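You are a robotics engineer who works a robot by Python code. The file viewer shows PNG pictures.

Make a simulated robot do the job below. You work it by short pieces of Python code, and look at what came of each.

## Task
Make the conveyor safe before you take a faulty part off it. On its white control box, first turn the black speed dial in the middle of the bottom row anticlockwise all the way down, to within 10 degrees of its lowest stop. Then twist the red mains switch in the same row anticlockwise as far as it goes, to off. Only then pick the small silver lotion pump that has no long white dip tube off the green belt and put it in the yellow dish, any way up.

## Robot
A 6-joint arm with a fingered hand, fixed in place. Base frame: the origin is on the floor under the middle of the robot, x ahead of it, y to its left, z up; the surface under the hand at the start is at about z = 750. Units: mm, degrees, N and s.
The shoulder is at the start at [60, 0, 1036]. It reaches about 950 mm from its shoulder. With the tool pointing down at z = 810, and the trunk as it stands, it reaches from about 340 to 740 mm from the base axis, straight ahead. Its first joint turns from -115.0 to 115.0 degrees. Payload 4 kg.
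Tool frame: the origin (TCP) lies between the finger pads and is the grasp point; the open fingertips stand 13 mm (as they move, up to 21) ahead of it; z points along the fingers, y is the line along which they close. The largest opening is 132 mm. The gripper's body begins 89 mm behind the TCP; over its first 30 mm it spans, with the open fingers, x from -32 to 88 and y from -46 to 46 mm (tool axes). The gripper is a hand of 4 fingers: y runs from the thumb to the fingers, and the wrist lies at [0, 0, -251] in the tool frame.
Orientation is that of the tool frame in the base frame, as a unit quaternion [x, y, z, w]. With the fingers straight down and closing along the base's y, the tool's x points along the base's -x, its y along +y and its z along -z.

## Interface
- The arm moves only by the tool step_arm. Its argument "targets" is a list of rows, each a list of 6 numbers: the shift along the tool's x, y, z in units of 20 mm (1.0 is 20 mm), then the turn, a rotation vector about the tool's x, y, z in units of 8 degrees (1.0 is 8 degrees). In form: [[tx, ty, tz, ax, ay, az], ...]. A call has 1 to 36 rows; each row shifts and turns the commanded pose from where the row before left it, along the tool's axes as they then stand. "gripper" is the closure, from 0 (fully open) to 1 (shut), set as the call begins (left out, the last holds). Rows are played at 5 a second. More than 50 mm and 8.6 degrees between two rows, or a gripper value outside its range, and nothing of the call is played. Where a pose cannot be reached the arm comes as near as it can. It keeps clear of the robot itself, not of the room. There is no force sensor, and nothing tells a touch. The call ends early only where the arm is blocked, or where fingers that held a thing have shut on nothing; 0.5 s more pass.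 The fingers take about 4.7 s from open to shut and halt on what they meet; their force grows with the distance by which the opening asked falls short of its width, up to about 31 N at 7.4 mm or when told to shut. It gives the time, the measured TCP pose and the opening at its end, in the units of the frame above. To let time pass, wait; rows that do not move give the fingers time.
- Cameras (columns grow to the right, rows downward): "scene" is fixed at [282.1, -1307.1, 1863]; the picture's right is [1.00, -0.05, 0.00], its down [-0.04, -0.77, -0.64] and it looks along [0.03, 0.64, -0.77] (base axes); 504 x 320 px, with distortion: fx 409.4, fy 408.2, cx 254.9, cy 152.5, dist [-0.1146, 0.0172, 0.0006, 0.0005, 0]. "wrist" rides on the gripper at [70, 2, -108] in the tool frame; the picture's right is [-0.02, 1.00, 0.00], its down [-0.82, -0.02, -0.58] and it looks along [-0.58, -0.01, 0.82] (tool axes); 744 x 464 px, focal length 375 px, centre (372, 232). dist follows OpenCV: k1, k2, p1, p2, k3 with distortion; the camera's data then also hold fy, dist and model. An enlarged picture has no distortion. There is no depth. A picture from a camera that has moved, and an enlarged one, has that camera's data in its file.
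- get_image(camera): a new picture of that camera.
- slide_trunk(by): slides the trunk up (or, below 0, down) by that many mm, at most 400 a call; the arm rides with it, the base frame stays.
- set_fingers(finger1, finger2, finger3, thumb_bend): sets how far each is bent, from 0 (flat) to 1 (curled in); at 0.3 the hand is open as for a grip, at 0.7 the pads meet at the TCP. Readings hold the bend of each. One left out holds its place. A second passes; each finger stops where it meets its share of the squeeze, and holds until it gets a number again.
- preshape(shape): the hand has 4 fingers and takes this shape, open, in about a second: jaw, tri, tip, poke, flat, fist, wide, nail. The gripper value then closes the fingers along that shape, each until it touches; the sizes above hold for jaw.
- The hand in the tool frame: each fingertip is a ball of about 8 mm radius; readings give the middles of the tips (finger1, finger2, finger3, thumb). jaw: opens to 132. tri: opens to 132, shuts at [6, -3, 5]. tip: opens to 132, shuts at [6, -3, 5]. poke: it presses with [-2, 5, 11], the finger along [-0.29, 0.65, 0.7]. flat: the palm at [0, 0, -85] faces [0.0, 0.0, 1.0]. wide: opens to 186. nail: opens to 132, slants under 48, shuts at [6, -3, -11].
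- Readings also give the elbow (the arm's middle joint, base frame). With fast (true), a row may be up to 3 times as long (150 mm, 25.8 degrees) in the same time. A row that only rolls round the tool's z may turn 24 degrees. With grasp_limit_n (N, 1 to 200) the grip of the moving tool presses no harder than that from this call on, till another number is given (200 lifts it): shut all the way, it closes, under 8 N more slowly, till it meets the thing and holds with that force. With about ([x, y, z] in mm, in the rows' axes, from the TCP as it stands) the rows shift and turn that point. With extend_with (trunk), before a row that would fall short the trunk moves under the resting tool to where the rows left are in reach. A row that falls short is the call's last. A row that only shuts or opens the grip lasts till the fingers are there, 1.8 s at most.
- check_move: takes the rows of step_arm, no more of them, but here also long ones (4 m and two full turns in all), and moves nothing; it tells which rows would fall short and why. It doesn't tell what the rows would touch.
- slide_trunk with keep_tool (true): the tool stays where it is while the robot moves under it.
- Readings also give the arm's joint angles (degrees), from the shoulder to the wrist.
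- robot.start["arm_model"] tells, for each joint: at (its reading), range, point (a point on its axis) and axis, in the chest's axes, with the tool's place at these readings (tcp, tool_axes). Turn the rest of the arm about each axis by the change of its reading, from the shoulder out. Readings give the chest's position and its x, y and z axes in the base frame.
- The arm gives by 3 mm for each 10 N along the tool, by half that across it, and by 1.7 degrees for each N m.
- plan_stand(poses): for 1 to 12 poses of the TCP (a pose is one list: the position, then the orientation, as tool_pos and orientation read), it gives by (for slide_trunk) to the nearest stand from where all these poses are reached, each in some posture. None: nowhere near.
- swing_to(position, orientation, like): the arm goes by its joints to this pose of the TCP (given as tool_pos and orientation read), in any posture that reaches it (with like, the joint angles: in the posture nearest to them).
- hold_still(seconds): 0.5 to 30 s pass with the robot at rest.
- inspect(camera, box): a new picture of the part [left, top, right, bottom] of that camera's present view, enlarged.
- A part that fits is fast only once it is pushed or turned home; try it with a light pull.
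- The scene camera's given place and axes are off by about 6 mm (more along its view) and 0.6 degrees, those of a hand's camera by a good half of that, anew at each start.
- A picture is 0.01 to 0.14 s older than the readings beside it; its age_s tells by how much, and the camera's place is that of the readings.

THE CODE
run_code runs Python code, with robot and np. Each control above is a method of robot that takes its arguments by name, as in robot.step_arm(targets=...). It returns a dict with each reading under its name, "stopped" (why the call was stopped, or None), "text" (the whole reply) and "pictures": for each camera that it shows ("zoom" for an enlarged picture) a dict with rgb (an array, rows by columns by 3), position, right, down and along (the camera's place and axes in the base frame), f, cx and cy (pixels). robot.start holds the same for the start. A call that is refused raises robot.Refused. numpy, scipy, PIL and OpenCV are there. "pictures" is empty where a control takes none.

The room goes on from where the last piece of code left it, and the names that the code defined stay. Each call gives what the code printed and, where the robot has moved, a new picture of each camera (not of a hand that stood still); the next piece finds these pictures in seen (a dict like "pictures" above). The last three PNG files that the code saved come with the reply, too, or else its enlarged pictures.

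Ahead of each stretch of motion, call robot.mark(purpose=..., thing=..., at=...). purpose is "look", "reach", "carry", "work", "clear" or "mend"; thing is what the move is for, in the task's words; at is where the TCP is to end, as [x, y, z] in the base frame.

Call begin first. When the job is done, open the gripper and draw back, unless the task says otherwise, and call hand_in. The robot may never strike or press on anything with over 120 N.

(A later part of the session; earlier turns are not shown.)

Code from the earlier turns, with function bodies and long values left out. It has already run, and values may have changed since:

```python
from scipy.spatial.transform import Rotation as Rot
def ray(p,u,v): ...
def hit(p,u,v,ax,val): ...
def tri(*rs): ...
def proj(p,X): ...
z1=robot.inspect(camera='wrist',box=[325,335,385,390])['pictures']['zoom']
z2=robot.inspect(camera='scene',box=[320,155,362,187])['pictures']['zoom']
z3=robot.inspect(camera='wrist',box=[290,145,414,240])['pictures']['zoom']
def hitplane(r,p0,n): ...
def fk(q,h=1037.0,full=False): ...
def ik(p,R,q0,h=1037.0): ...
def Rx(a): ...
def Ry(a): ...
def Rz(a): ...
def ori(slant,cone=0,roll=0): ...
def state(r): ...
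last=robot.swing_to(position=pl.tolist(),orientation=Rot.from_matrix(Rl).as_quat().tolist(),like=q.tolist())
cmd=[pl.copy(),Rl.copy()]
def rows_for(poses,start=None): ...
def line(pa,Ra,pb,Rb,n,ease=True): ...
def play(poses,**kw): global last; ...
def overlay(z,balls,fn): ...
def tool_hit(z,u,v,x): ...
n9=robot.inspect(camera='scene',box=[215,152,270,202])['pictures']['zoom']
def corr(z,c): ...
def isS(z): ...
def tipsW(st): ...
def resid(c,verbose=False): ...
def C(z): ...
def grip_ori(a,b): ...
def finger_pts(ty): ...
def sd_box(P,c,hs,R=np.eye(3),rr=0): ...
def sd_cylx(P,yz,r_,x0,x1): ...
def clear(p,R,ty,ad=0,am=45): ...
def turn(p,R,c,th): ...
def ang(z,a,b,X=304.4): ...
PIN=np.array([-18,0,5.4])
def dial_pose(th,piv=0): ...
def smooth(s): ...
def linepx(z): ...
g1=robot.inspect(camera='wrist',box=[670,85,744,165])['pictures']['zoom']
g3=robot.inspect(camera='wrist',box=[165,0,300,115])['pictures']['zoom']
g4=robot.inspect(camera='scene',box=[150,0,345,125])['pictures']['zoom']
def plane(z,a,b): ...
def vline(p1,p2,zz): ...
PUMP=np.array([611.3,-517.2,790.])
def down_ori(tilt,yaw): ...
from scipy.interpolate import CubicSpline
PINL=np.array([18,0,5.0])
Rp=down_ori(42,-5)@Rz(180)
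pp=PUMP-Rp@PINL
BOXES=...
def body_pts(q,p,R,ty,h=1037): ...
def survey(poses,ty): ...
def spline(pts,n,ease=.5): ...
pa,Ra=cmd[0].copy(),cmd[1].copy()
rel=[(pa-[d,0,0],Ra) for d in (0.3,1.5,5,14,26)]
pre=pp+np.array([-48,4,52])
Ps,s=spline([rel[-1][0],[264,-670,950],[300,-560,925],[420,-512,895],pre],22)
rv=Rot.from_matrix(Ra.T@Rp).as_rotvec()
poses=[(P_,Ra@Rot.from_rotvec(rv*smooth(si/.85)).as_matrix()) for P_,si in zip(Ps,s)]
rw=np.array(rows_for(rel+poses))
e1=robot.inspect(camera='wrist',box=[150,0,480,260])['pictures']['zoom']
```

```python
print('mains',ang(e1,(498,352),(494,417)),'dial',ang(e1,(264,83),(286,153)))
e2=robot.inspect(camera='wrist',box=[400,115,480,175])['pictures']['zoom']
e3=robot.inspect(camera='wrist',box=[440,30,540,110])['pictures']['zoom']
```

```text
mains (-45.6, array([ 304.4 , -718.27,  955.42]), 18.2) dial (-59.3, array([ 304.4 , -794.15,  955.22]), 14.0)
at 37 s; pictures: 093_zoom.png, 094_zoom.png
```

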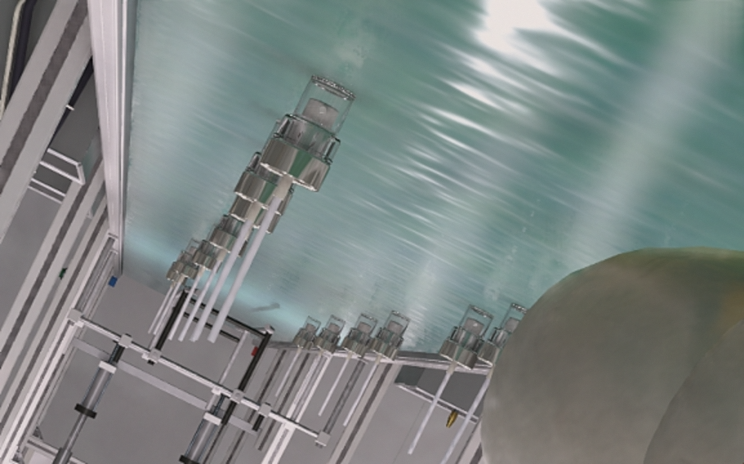

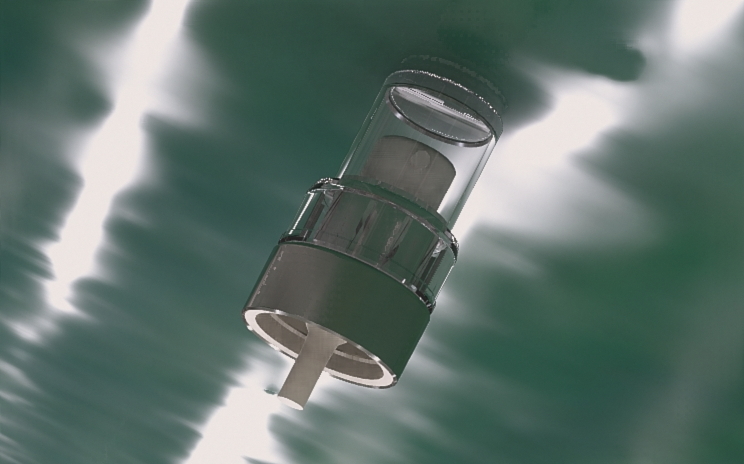

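```python
print('rim',tri(ray(C(z1),371.5,315),ray(C(z2),257,148),ray(C(g1),503,281),ray(C(e3),320,348)))
robot.mark(purpose='reach',thing='small silver lotion pump',at=pp.tolist())
play(poses[9:]);ST6=last
f1=robot.inspect(camera='wrist',box=[250,0,490,220])['pictures']['zoom']
f2=robot.inspect(camera='scene',box=[300,135,380,195])['pictures']['zoom']
```

```text
rim (array([ 611.81, -516.9 ,  796.77]), [0.2, 1.1, 1.6, 0.8])
t: 39.5
tool_pos: [570.6, -514.0, 857.8]
orientation: [0.04, 0.933, -0.016, 0.358]
gripper_width: 58.3
shape: tip
bend: [0.52, 0.53, 0.53, 0.52]
fingertips: [[17.7, 36.8, 5.5], [-18.6, 37.2, 5.3], [-18.5, -36.9, 4.9], [18.9, -37.1, 5.0]]
joint angles: [55.6, 58.5, 0.0, 71.2, -119.9, -36.7, -6.4]
elbow: [259.3, -290.6, 1210.2]
joints allow a turn about the tool's z of: [180.0, -160.0]
trunk travel left (down, up): [-743.0, 247.0]
chest position: [0.0, 0.3, 1037.0]
chest axes: [[1.0, 0.0, -0.0001], [0.0, 1.0, -0.0001], [0.0001, 0.0001, 1.0]]
err [-2.69  0.07  0.04] [-0.07  0.02  0.06]
at 40 s; pictures: scene, wrist, 096_zoom.png, 097_zoom.png
```

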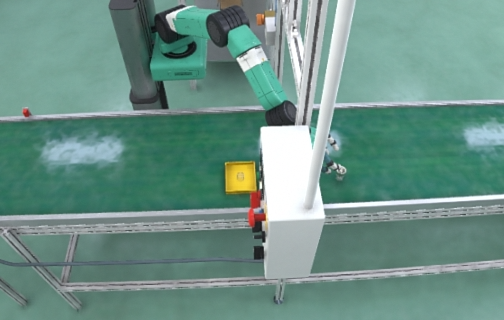

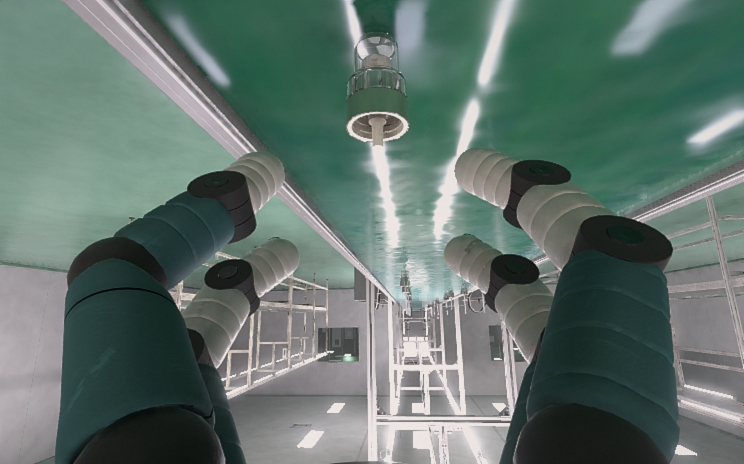

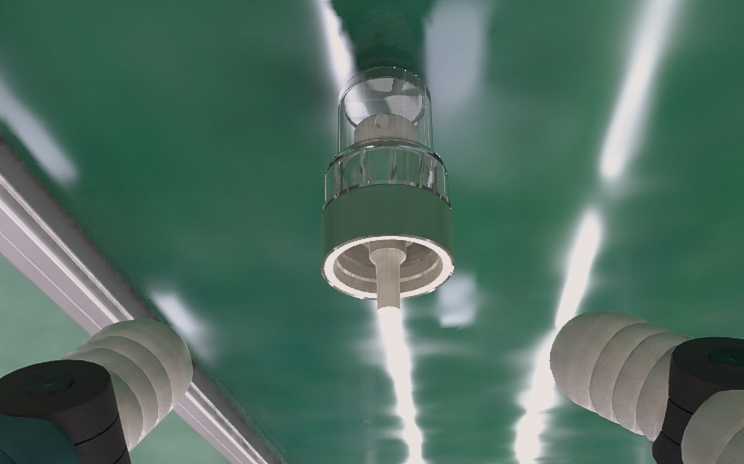

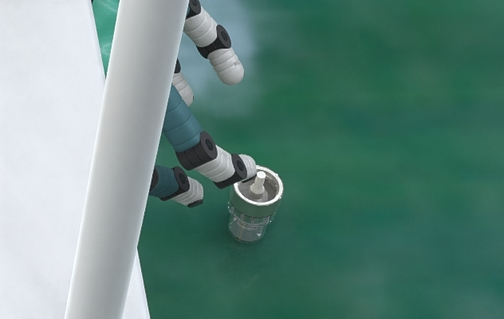

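```python
print('rim',tri(ray(C(f1),387.5,267),ray(C(z2),257,148)),hit(C(f1),387.5,267,2,796.8))
T6=tipsW(ST6);print(T6)
print([proj(C(f2),X) for X in T6])
print('f2 tip',hit(C(f2),231,73,2,T6[1][2]),'thumb',hit(C(f2),192,195,2,T6[3][2]))
print([proj(C(f1),X) for X in T6])
print('collar bottom',hit(C(f1),386,184,0,611.5-15.7),'top',hit(C(f1),387,235,0,611.5-15.7),'base',hit(C(f1),385,66,0,611.5-11.6))
```

```text
rim (array([ 611.91, -514.69,  796.85]), [1.0, 1.0]) [ 613.5  -514.12  796.8 ]
[array([ 564.32, -476.54,  841.83]), array([ 591.11, -478.42,  866.26]), array([ 584.39, -552.22,  866.58]), array([ 556.74, -550.06,  841.49])]
[array([183.36,  93.65]), array([233.01,  68.74]), array([244.35, 164.68]), array([191.02, 189.44])]
f2 tip [ 589.28 -481.73  866.26] thumb [ 556.63 -554.2   841.49]
[array([598.51, 356.93]), array([573.6 , 535.47]), array([176.78, 542.86]), array([136.86, 360.3 ])]
collar bottom [ 595.8  -512.72  786.56] top [ 595.8  -512.69  798.93] base [ 599.9  -512.8   752.78]
at 40 s; pictures: none, as the robot has not moved
```

```python
cmd[0]=cmd[0]+[-2.5,0,0.2]
PUMP=np.array([612.2,-515.0,790.5]);pp=PUMP-Rp@PINL
robot.mark(purpose='reach',thing='small silver lotion pump',at=pp.tolist())
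play(line(*cmd,pp,Rp,7),gripper=0.64);
T7=tipsW(last);print((T7[0]+T7[3])/2)
f1=robot.inspect(camera='wrist',box=[250,40,490,260])['pictures']['zoom']
f2=robot.inspect(camera='scene',box=[310,145,380,200])['pictures']['zoom']
```

```text
t: 41.4
tool_pos: [622.6, -516.5, 806.2]
orientation: [0.041, 0.933, -0.017, 0.358]
gripper_width: 46.4
shape: tip
bend: [0.56, 0.56, 0.56, 0.56]
fingertips: [[17.6, 31.2, 4.6], [-17.7, 30.9, 4.8], [-18.0, -30.3, 5.5], [18.6, -32.6, 6.1]]
joint angles: [51.8, 68.6, 0.0, 58.6, -122.7, -35.5, 0.0]
elbow: [295.1, -299.7, 1141.1]
joints allow a turn about the tool's z of: [170.0, -170.0]
trunk travel left (down, up): [-743.0, 247.0]
chest position: [-0.2, 0.2, 1037.0]
chest axes: [[1.0, 0.0, 0.0002], [0.0, 1.0, 0.0], [-0.0002, 0.0, 1.0]]
err [ 0.41 -0.63 -0.06] [-0.13  0.02 -0.08]
[ 612.7  -516.36  790.12]
at 41 s; pictures: scene, wrist, 100_zoom.png, 101_zoom.png
```

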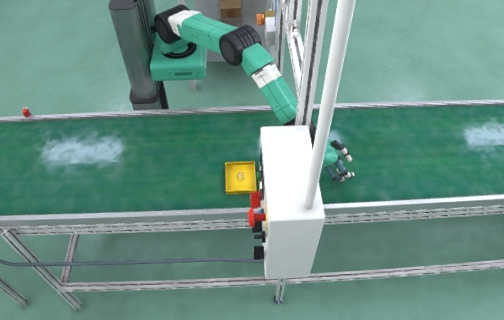

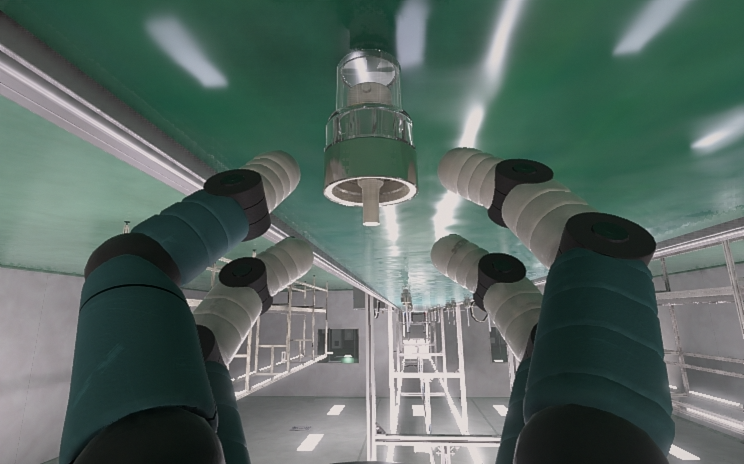

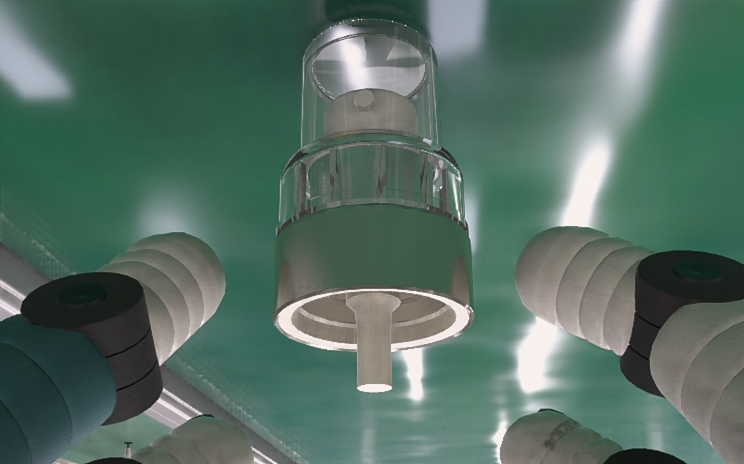

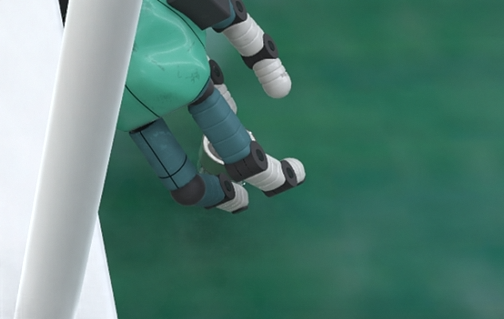

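```python
play([(pp,Rp)],gripper=0.86,grasp_limit_n=15);STG=last
ft=np.array(last['fingertips']);w1=ft[0,1]-ft[3,1];print(w1)
f0=robot.inspect(camera='wrist',box=[250,40,490,260])['pictures']['zoom']
if 40<w1<49:
    robot.mark(purpose='carry',thing='small silver lotion pump',at=[312,-471,809])
    play([(pp+d,Rp) for d in ([0,0,4],[-1,0,13],[-5,0.5,26],[-13,1,39])])
    f1=robot.inspect(camera='wrist',box=[250,40,490,260])['pictures']['zoom']
```

```text
t: 42.8
tool_pos: [622.6, -516.8, 806.2]
orientation: [0.04, 0.932, -0.017, 0.36]
gripper_width: 19.7
shape: tip
bend: [0.62, 0.72, 0.72, 0.64]
fingertips: [[17.4, 22.1, 4.9], [-17.9, 6.1, 0.5], [-17.3, -5.2, 0.4], [18.6, -19.9, 5.6]]
joint angles: [51.8, 68.5, 0.0, 58.6, -122.6, -35.5, -0.1]
elbow: [295.1, -299.7, 1141.1]
joints allow a turn about the tool's z of: [170.0, -170.0]
trunk travel left (down, up): [-743.0, 247.0]
chest position: [-0.1, 0.2, 1037.0]
chest axes: [[1.0, 0.0, 0.0], [0.0, 1.0, 0.0], [0.0, 0.0, 1.0]]
err [ 0.41 -0.93 -0.06] [-0.19 -0.23  0.02]
42.0
t: 44.1
tool_pos: [610.7, -516.4, 845.5]
orientation: [0.041, 0.933, -0.016, 0.358]
gripper_width: 19.9
shape: tip
bend: [0.61, 0.71, 0.71, 0.63]
fingertips: [[17.7, 21.7, 5.2], [-18.1, 8.7, 2.3], [-18.0, -9.2, 1.5], [19.3, -20.3, 5.7]]
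joint angles: [52.8, 63.3, 0.0, 62.4, -124.3, -36.9, 1.2]
elbow: [281.6, -290.5, 1177.4]
joints allow a turn about the tool's z of: [170.0, -170.0]
trunk travel left (down, up): [-743.0, 247.0]
chest position: [0.2, 0.1, 1036.9]
chest axes: [[1.0, 0.0, -0.0003], [0.0, 1.0, 0.0001], [0.0003, -0.0001, 1.0]]
err [ 1.51 -1.53  0.24] [-0.03  0.02 -0.04]
at 44 s; pictures: scene, wrist, 104_zoom.png, 106_zoom.png
```

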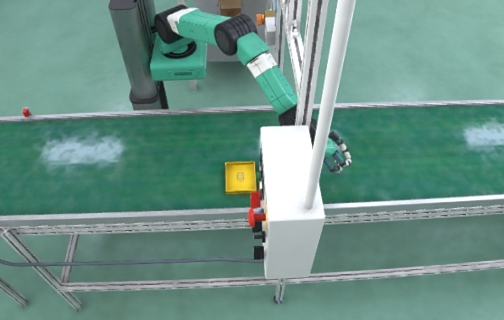

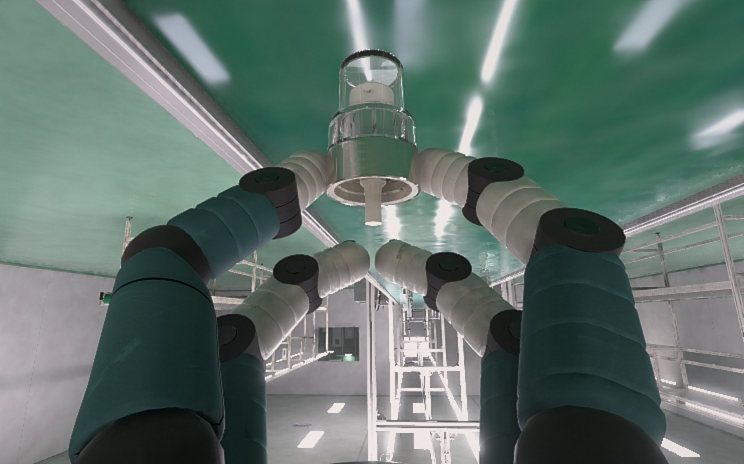

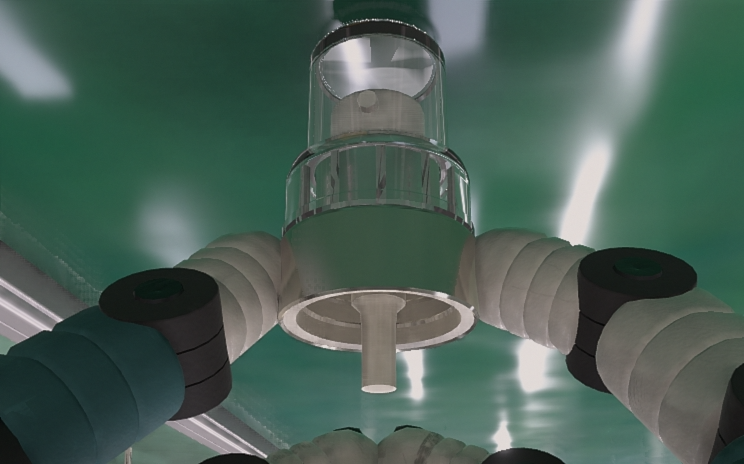

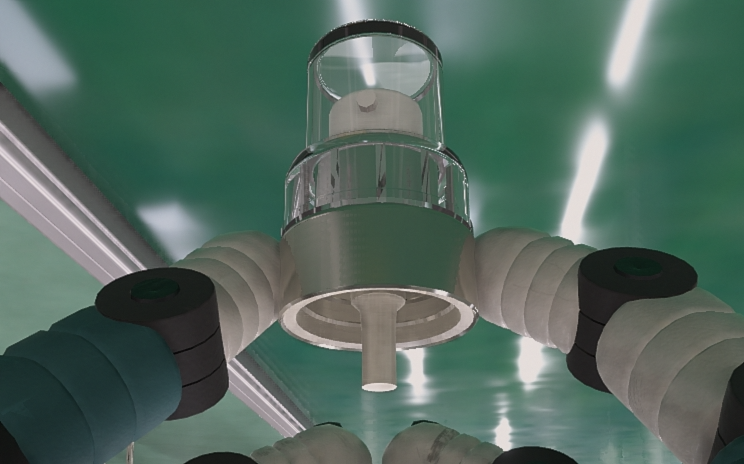

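```python
print('cap base',tri(ray(C(z3),378,229),ray(C(n9),240,167)))
SPOT=np.array([300,-469,793.5]);pd=SPOT-Rp@PINL
Ps,s=spline([cmd[0],[570,-511,866],[450,-490,872],[350,-474,866],pd+[3,0,34]],15)
poses=[(P_,Rp) for P_ in Ps]
survey(poses+[(pd,Rp)],24)
print(robot.check_move(targets=rows_for(poses+[(pd,Rp)]))['text'])
```

```text
cap base (array([ 278.52, -501.73,  755.09]), [0.2, 0.2])
[ 598. -514.  852.] [  53.   62.    0.   66. -123.  -37.   -1.] 0.0 ['belt', 72, 'reg', 60]
[ 584. -513.  860.] [  54.   59.    0.   69. -122.  -37.   -3.] 0.0 ['fpost', 78, 'reg', 66]
[ 567. -511.  867.] [  56.   57.    0.   73. -120.  -37.   -7.] 0.0 ['fpost', 75, 'beam', 69]
[ 547. -508.  872.] [  57.   55.    0.   77. -118.  -37.  -10.] 0.0 ['fpost', 75, 'beam', 73]
[ 525. -504.  874.] [  59.   53.    0.   82. -115.  -37.  -15.] 0.0 ['fpost', 74, 'beam', 82]
[ 500. -500.  874.] [  61.   51.    0.   87. -112.  -37.  -20.] 0.0 ['fpost', 75, 'beam', 95]
[ 474. -495.  873.] [  63.   49.    0.   91. -110.  -37.  -25.] 0.0 ['fpost', 78, 'beam', 111]
[ 448. -490.  872.] [  65.   47.    0.   95. -108.  -38.  -30.] 0.0 ['fpost', 83, 'beam', 128]
[ 421. -485.  873.] [  68.   46.    0.   99. -107.  -38.  -34.] 0.0 ['fpost', 88, 'beam', 145]
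[ 396. -481.  874.] [  70.   44.    0.  102. -106.  -39.  -38.] 0.0 ['dish', 93, 'reg', 157]
[ 373. -477.  872.] [  73.   43.    0.  105. -106.  -40.  -41.] 0.0 ['dish', 81, 'reg', 168]
[ 353. -474.  867.] [  75.   43.    0.  107. -105.  -41.  -44.] 0.0 ['dish', 71, 'reg', 177]
[ 337. -472.  859.] [  77.   44.    0.  108. -105.  -41.  -47.] 0.0 ['dish', 62, 'reg', 184]
[ 323. -471.  851.] [  78.   44.    0.  109. -104.  -41.  -50.] 0.0 ['dish', 53, 'reg', 189]
[ 313. -470.  843.] [  79.   45.    0.  110. -103.  -41.  -52.] 0.0 ['dish', 46, 'reg', 193]
[ 310. -470.  809.] [ 80.  49.   0. 110. -99. -41. -58.] 0.0 ['dish', 12, 'dish', 177]
every row is in reach
fingertips at the last pose, as now bent (base frame): [[304.0, -448.0, 793.0], [327.0, -463.0, 820.0], [325.0, -481.0, 820.0], [299.0, -489.0, 792.0]]
at 44 s; pictures: scene, wrist
```

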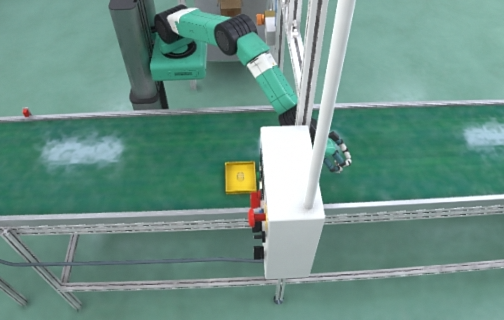

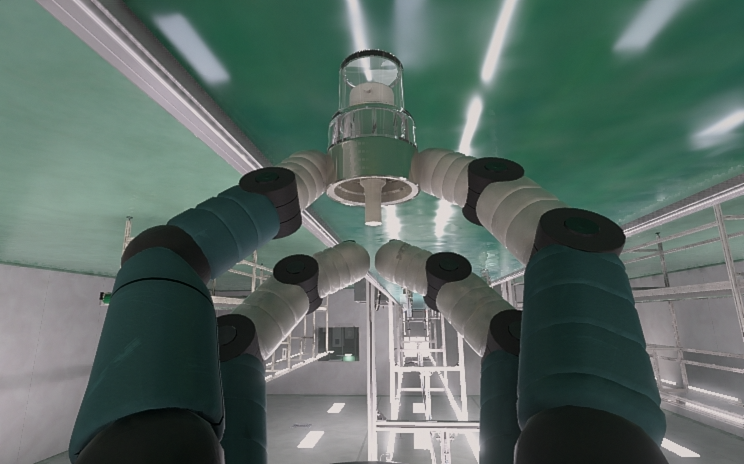

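```python
robot.mark(purpose='carry',thing='small silver lotion pump',at=pd.tolist())
play(poses);ST8=last
f1=robot.inspect(camera='wrist',box=[130,0,490,240])['pictures']['zoom']
f2=robot.inspect(camera='scene',box=[205,135,275,200])['pictures']['zoom']
```

```text
t: 47.6
tool_pos: [314.2, -470.3, 842.0]
orientation: [0.04, 0.933, -0.015, 0.358]
gripper_width: 20.5
shape: tip
bend: [0.61, 0.71, 0.72, 0.63]
fingertips: [[17.7, 21.7, 5.2], [-18.3, 6.8, 1.2], [-17.9, -7.1, 1.3], [19.3, -20.3, 5.7]]
joint angles: [79.1, 45.0, 0.0, 109.9, -103.1, -41.2, -51.8]
elbow: [116.3, -296.9, 1282.3]
joints allow a turn about the tool's z of: [220.0, -120.0]
trunk travel left (down, up): [-743.0, 247.0]
chest position: [-0.2, 0.2, 1037.0]
chest axes: [[1.0, 0.0, 0.0001], [0.0, 1.0, 0.0], [-0.0001, 0.0, 1.0]]
err [ 1.21 -0.43 -1.26] [0.04 0.01 0.1 ]
at 48 s; pictures: scene, wrist, 111_zoom.png, 112_zoom.png
```

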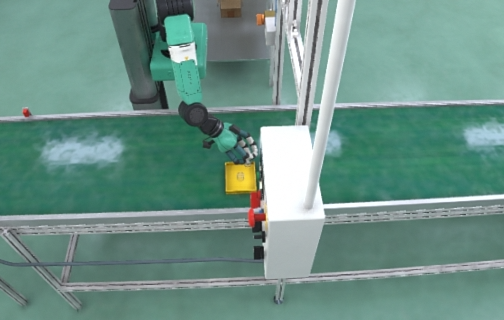

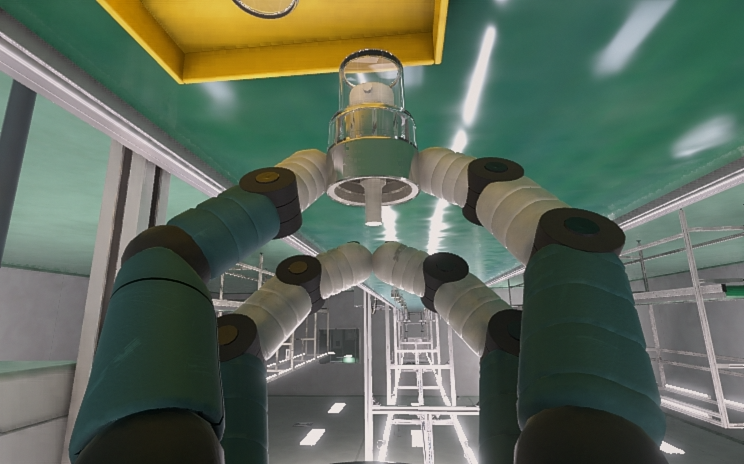

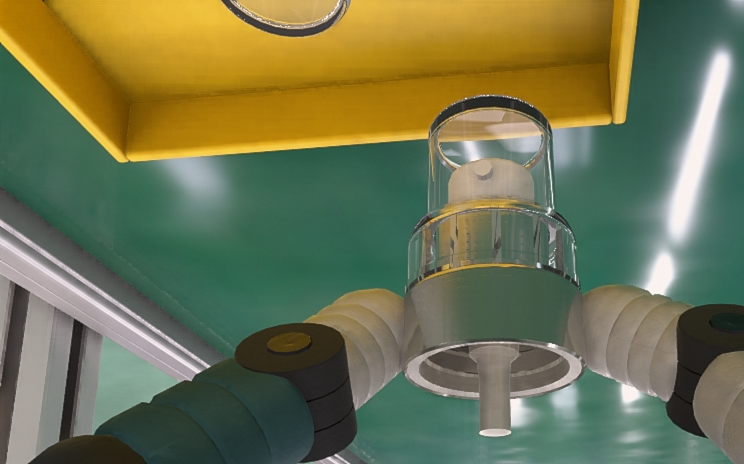

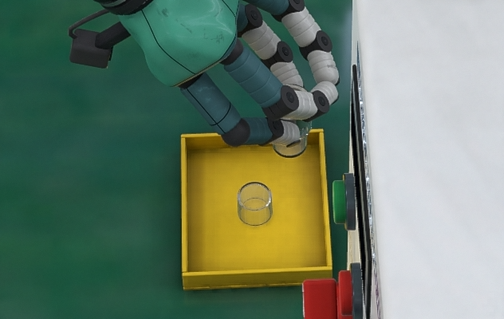

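```python
print('top corners',tri(ray(C(f1),626,123),ray(C(n9),328,60)),tri(ray(C(f1),121,163),ray(C(n9),339,244)))
print('floor corner',tri(ray(C(f1),609,62),ray(C(n9),322,79)),hit(C(f1),609,62,0,324.3),hit(C(f1),131,103,0,324.3))
T8=tipsW(ST8);print((T8[0]+T8[3])/2)
print('pump base now',hit(C(f1),490,96,0,(T8[0]+T8[3])[0]/2-11.6))
```

```text
top corners (array([ 328.75, -440.57,  767.7 ]), [1.2, 1.2]) (array([ 328.85, -560.29,  767.41]), [1.5, 1.5])
floor corner (array([ 325.29, -443.65,  754.69]), [0.9, 0.9]) [ 324.3  -443.11  756.4 ] [ 324.3  -554.67  756.28]
[ 304.19 -468.73  825.57]
pump base now [ 292.59 -466.34  788.35]
at 48 s; pictures: none, as the robot has not moved
```

```python
a=cmd[0].copy()
robot.mark(purpose='carry',thing='small silver lotion pump',at=[310,-470,809])
play([(a+d,Rp) for d in ([-1.5,0,-7],[-3,0,-16],[-4,0,-24],[-4,0,-29.5],[-4,0,-32],[-4,0,-33.2])]);
f1=robot.inspect(camera='wrist',box=[190,0,490,240])['pictures']['zoom']
f2=robot.inspect(camera='scene',box=[210,145,270,200])['pictures']['zoom']
```

```text
t: 49.0
tool_pos: [310.7, -471.4, 809.4]
orientation: [0.04, 0.934, -0.017, 0.356]
gripper_width: 20.5
shape: tip
bend: [0.61, 0.71, 0.72, 0.63]
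fingertips: [[17.7, 21.7, 5.2], [-18.3, 6.8, 1.2], [-17.9, -7.1, 1.3], [19.3, -20.3, 5.7]]
joint angles: [79.6, 49.2, 0.0, 109.4, -99.3, -40.6, -57.5]
elbow: [117.5, -312.1, 1262.3]
joints allow a turn about the tool's z of: [230.0, -110.0]
trunk travel left (down, up): [-743.0, 247.0]
chest position: [-0.1, 0.1, 1037.0]
chest axes: [[1.0, 0.0, 0.0], [0.0, 1.0, 0.0001], [0.0, -0.0001, 1.0]]
err [ 1.71 -1.53 -0.66] [-0.16  0.28  0.02]
at 49 s; pictures: scene, wrist, 115_zoom.png, 116_zoom.png
```

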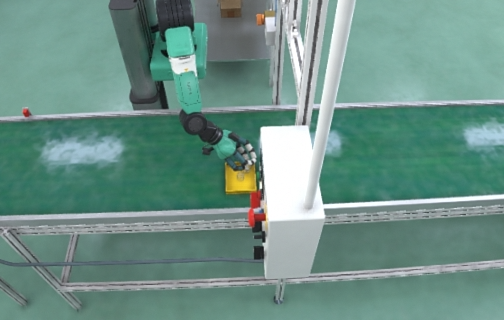

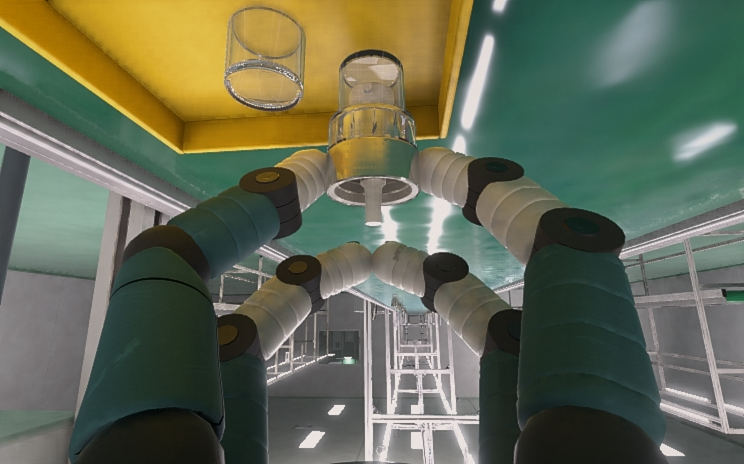

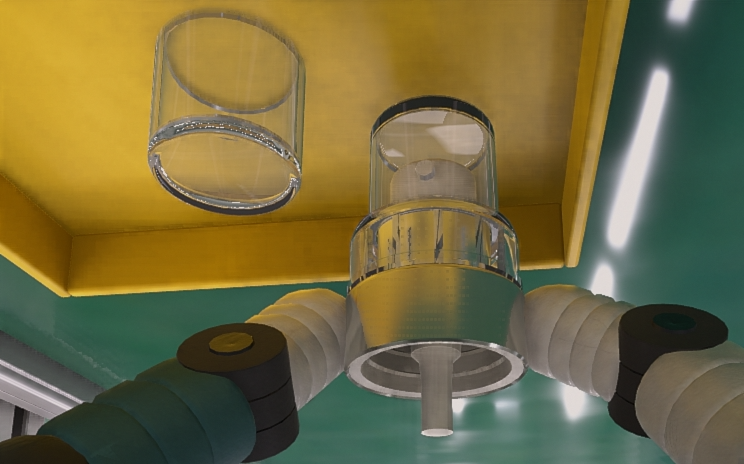

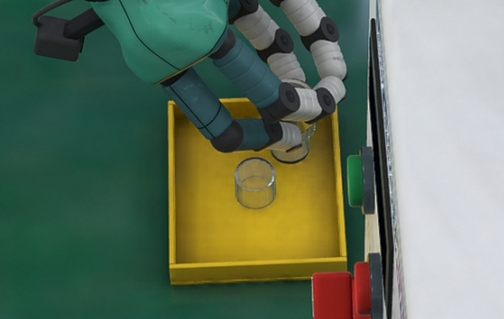

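```python
print('top',tri(ray(C(f1),577,266),ray(C(n9),328,60)),tri(ray(C(f1),62,297),ray(C(n9),339,244)))
print('floor',hit(C(f1),562,200,0,325),hit(C(f1),72,236,0,325))
print('cap base',tri(ray(C(f1),233,62),ray(C(n9),240,167)))
T9=tipsW(last);c=(T9[0]+T9[3])/2;print(c)
print('pump base',hit(C(f1),430,96,0,c[0]-11.6))
```

```text
top (array([ 328.51, -440.7 ,  767.32]), [0.8, 0.8]) (array([ 328.62, -560.12,  766.99]), [1.3, 1.3])
floor [ 325.   -442.81  753.88] [ 325.   -555.51  754.5 ]
cap base (array([ 278.92, -499.4 ,  752.58]), [0.4, 0.4])
[ 300.62 -469.87  793.02]
pump base [ 289.02 -467.71  754.31]
at 49 s; pictures: none, as the robot has not moved
```

```python
a=cmd[0].copy();b=a+[-85,6,105]
robot.mark(purpose='clear',thing='small silver lotion pump',at=b.tolist())
play([(a,Rp)],gripper=0.6);
ft=np.array(last['fingertips'])
if ft[0,1]-ft[3,1]>60: play(line(a,Rp,b,Rp,10),gripper=0.0)
h1=robot.inspect(camera='scene',box=[212,148,272,200])['pictures']['zoom']
h2=robot.inspect(camera='scene',box=[235,180,285,265])['pictures']['zoom']
```

```text
t: 50.6
tool_pos: [310.7, -471.1, 809.6]
orientation: [0.04, 0.934, -0.017, 0.356]
gripper_width: 52.3
shape: tip
bend: [0.54, 0.54, 0.54, 0.54]
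fingertips: [[18.3, 35.0, 5.4], [-17.7, 34.3, 6.2], [-18.1, -34.0, 5.2], [18.9, -35.1, 5.7]]
joint angles: [79.6, 49.2, 0.0, 109.5, -99.3, -40.6, -57.6]
elbow: [118.5, -312.9, 1262.6]
joints allow a turn about the tool's z of: [230.0, -110.0]
trunk travel left (down, up): [-743.0, 247.0]
chest position: [-0.1, 0.2, 1037.0]
chest axes: [[1.0, 0.0, 0.0], [0.0, 1.0, 0.0], [0.0, 0.0, 1.0]]
err [ 1.71 -1.23 -0.46] [-0.16  0.28  0.02]
t: 53.1
tool_pos: [225.2, -464.2, 914.7]
orientation: [0.04, 0.934, -0.017, 0.356]
gripper_width: 131.9
shape: tip
bend: [0.3, 0.3, 0.3, 0.3]
fingertips: [[18.1, 73.6, 5.5], [-17.5, 75.1, 5.1], [-17.5, -73.6, 4.5], [19.4, -74.7, 4.6]]
joint angles: [90.2, 35.1, 0.0, 112.0, -118.2, -48.9, -44.3]
elbow: [57.7, -254.6, 1332.1]
joints allow a turn about the tool's z of: [210.0, -120.0]
trunk travel left (down, up): [-743.0, 247.0]
chest position: [-0.1, 0.1, 1037.0]
chest axes: [[1.0, 0.0, 0.0], [0.0, 1.0, 0.0001], [0.0, -0.0001, 1.0]]
err [ 1.21 -0.33 -0.36] [-0.16  0.28  0.02]
at 53 s; pictures: scene, wrist, 120_zoom.png, 121_zoom.png
```

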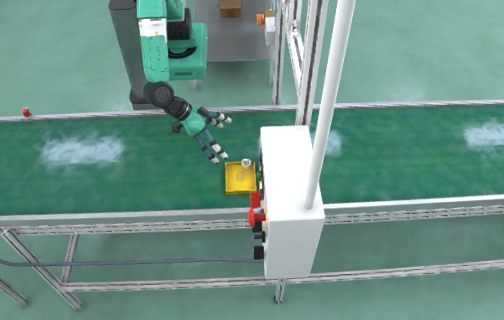

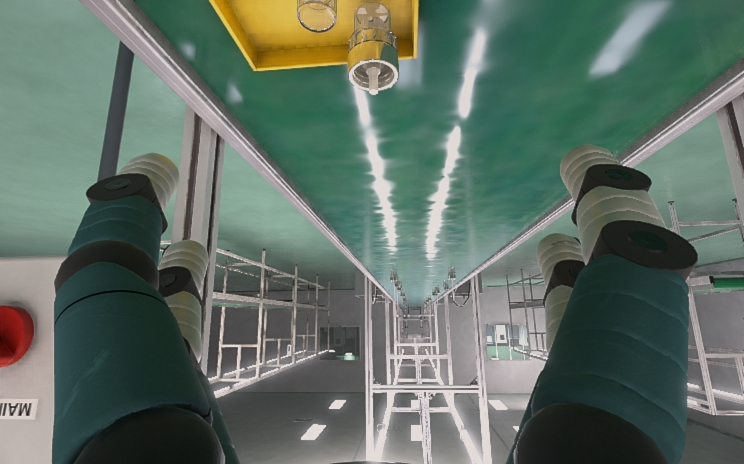

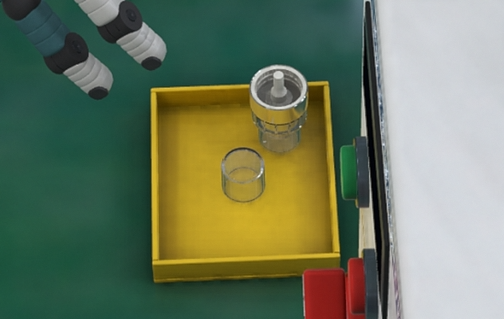

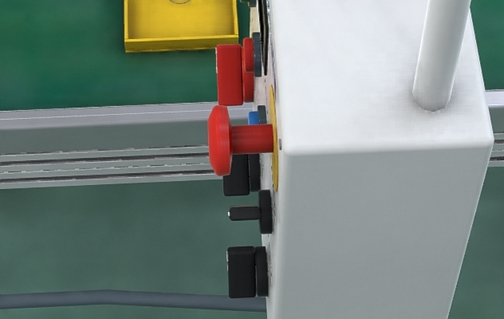

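Request:
hand_in()

```text
Handed in.
```

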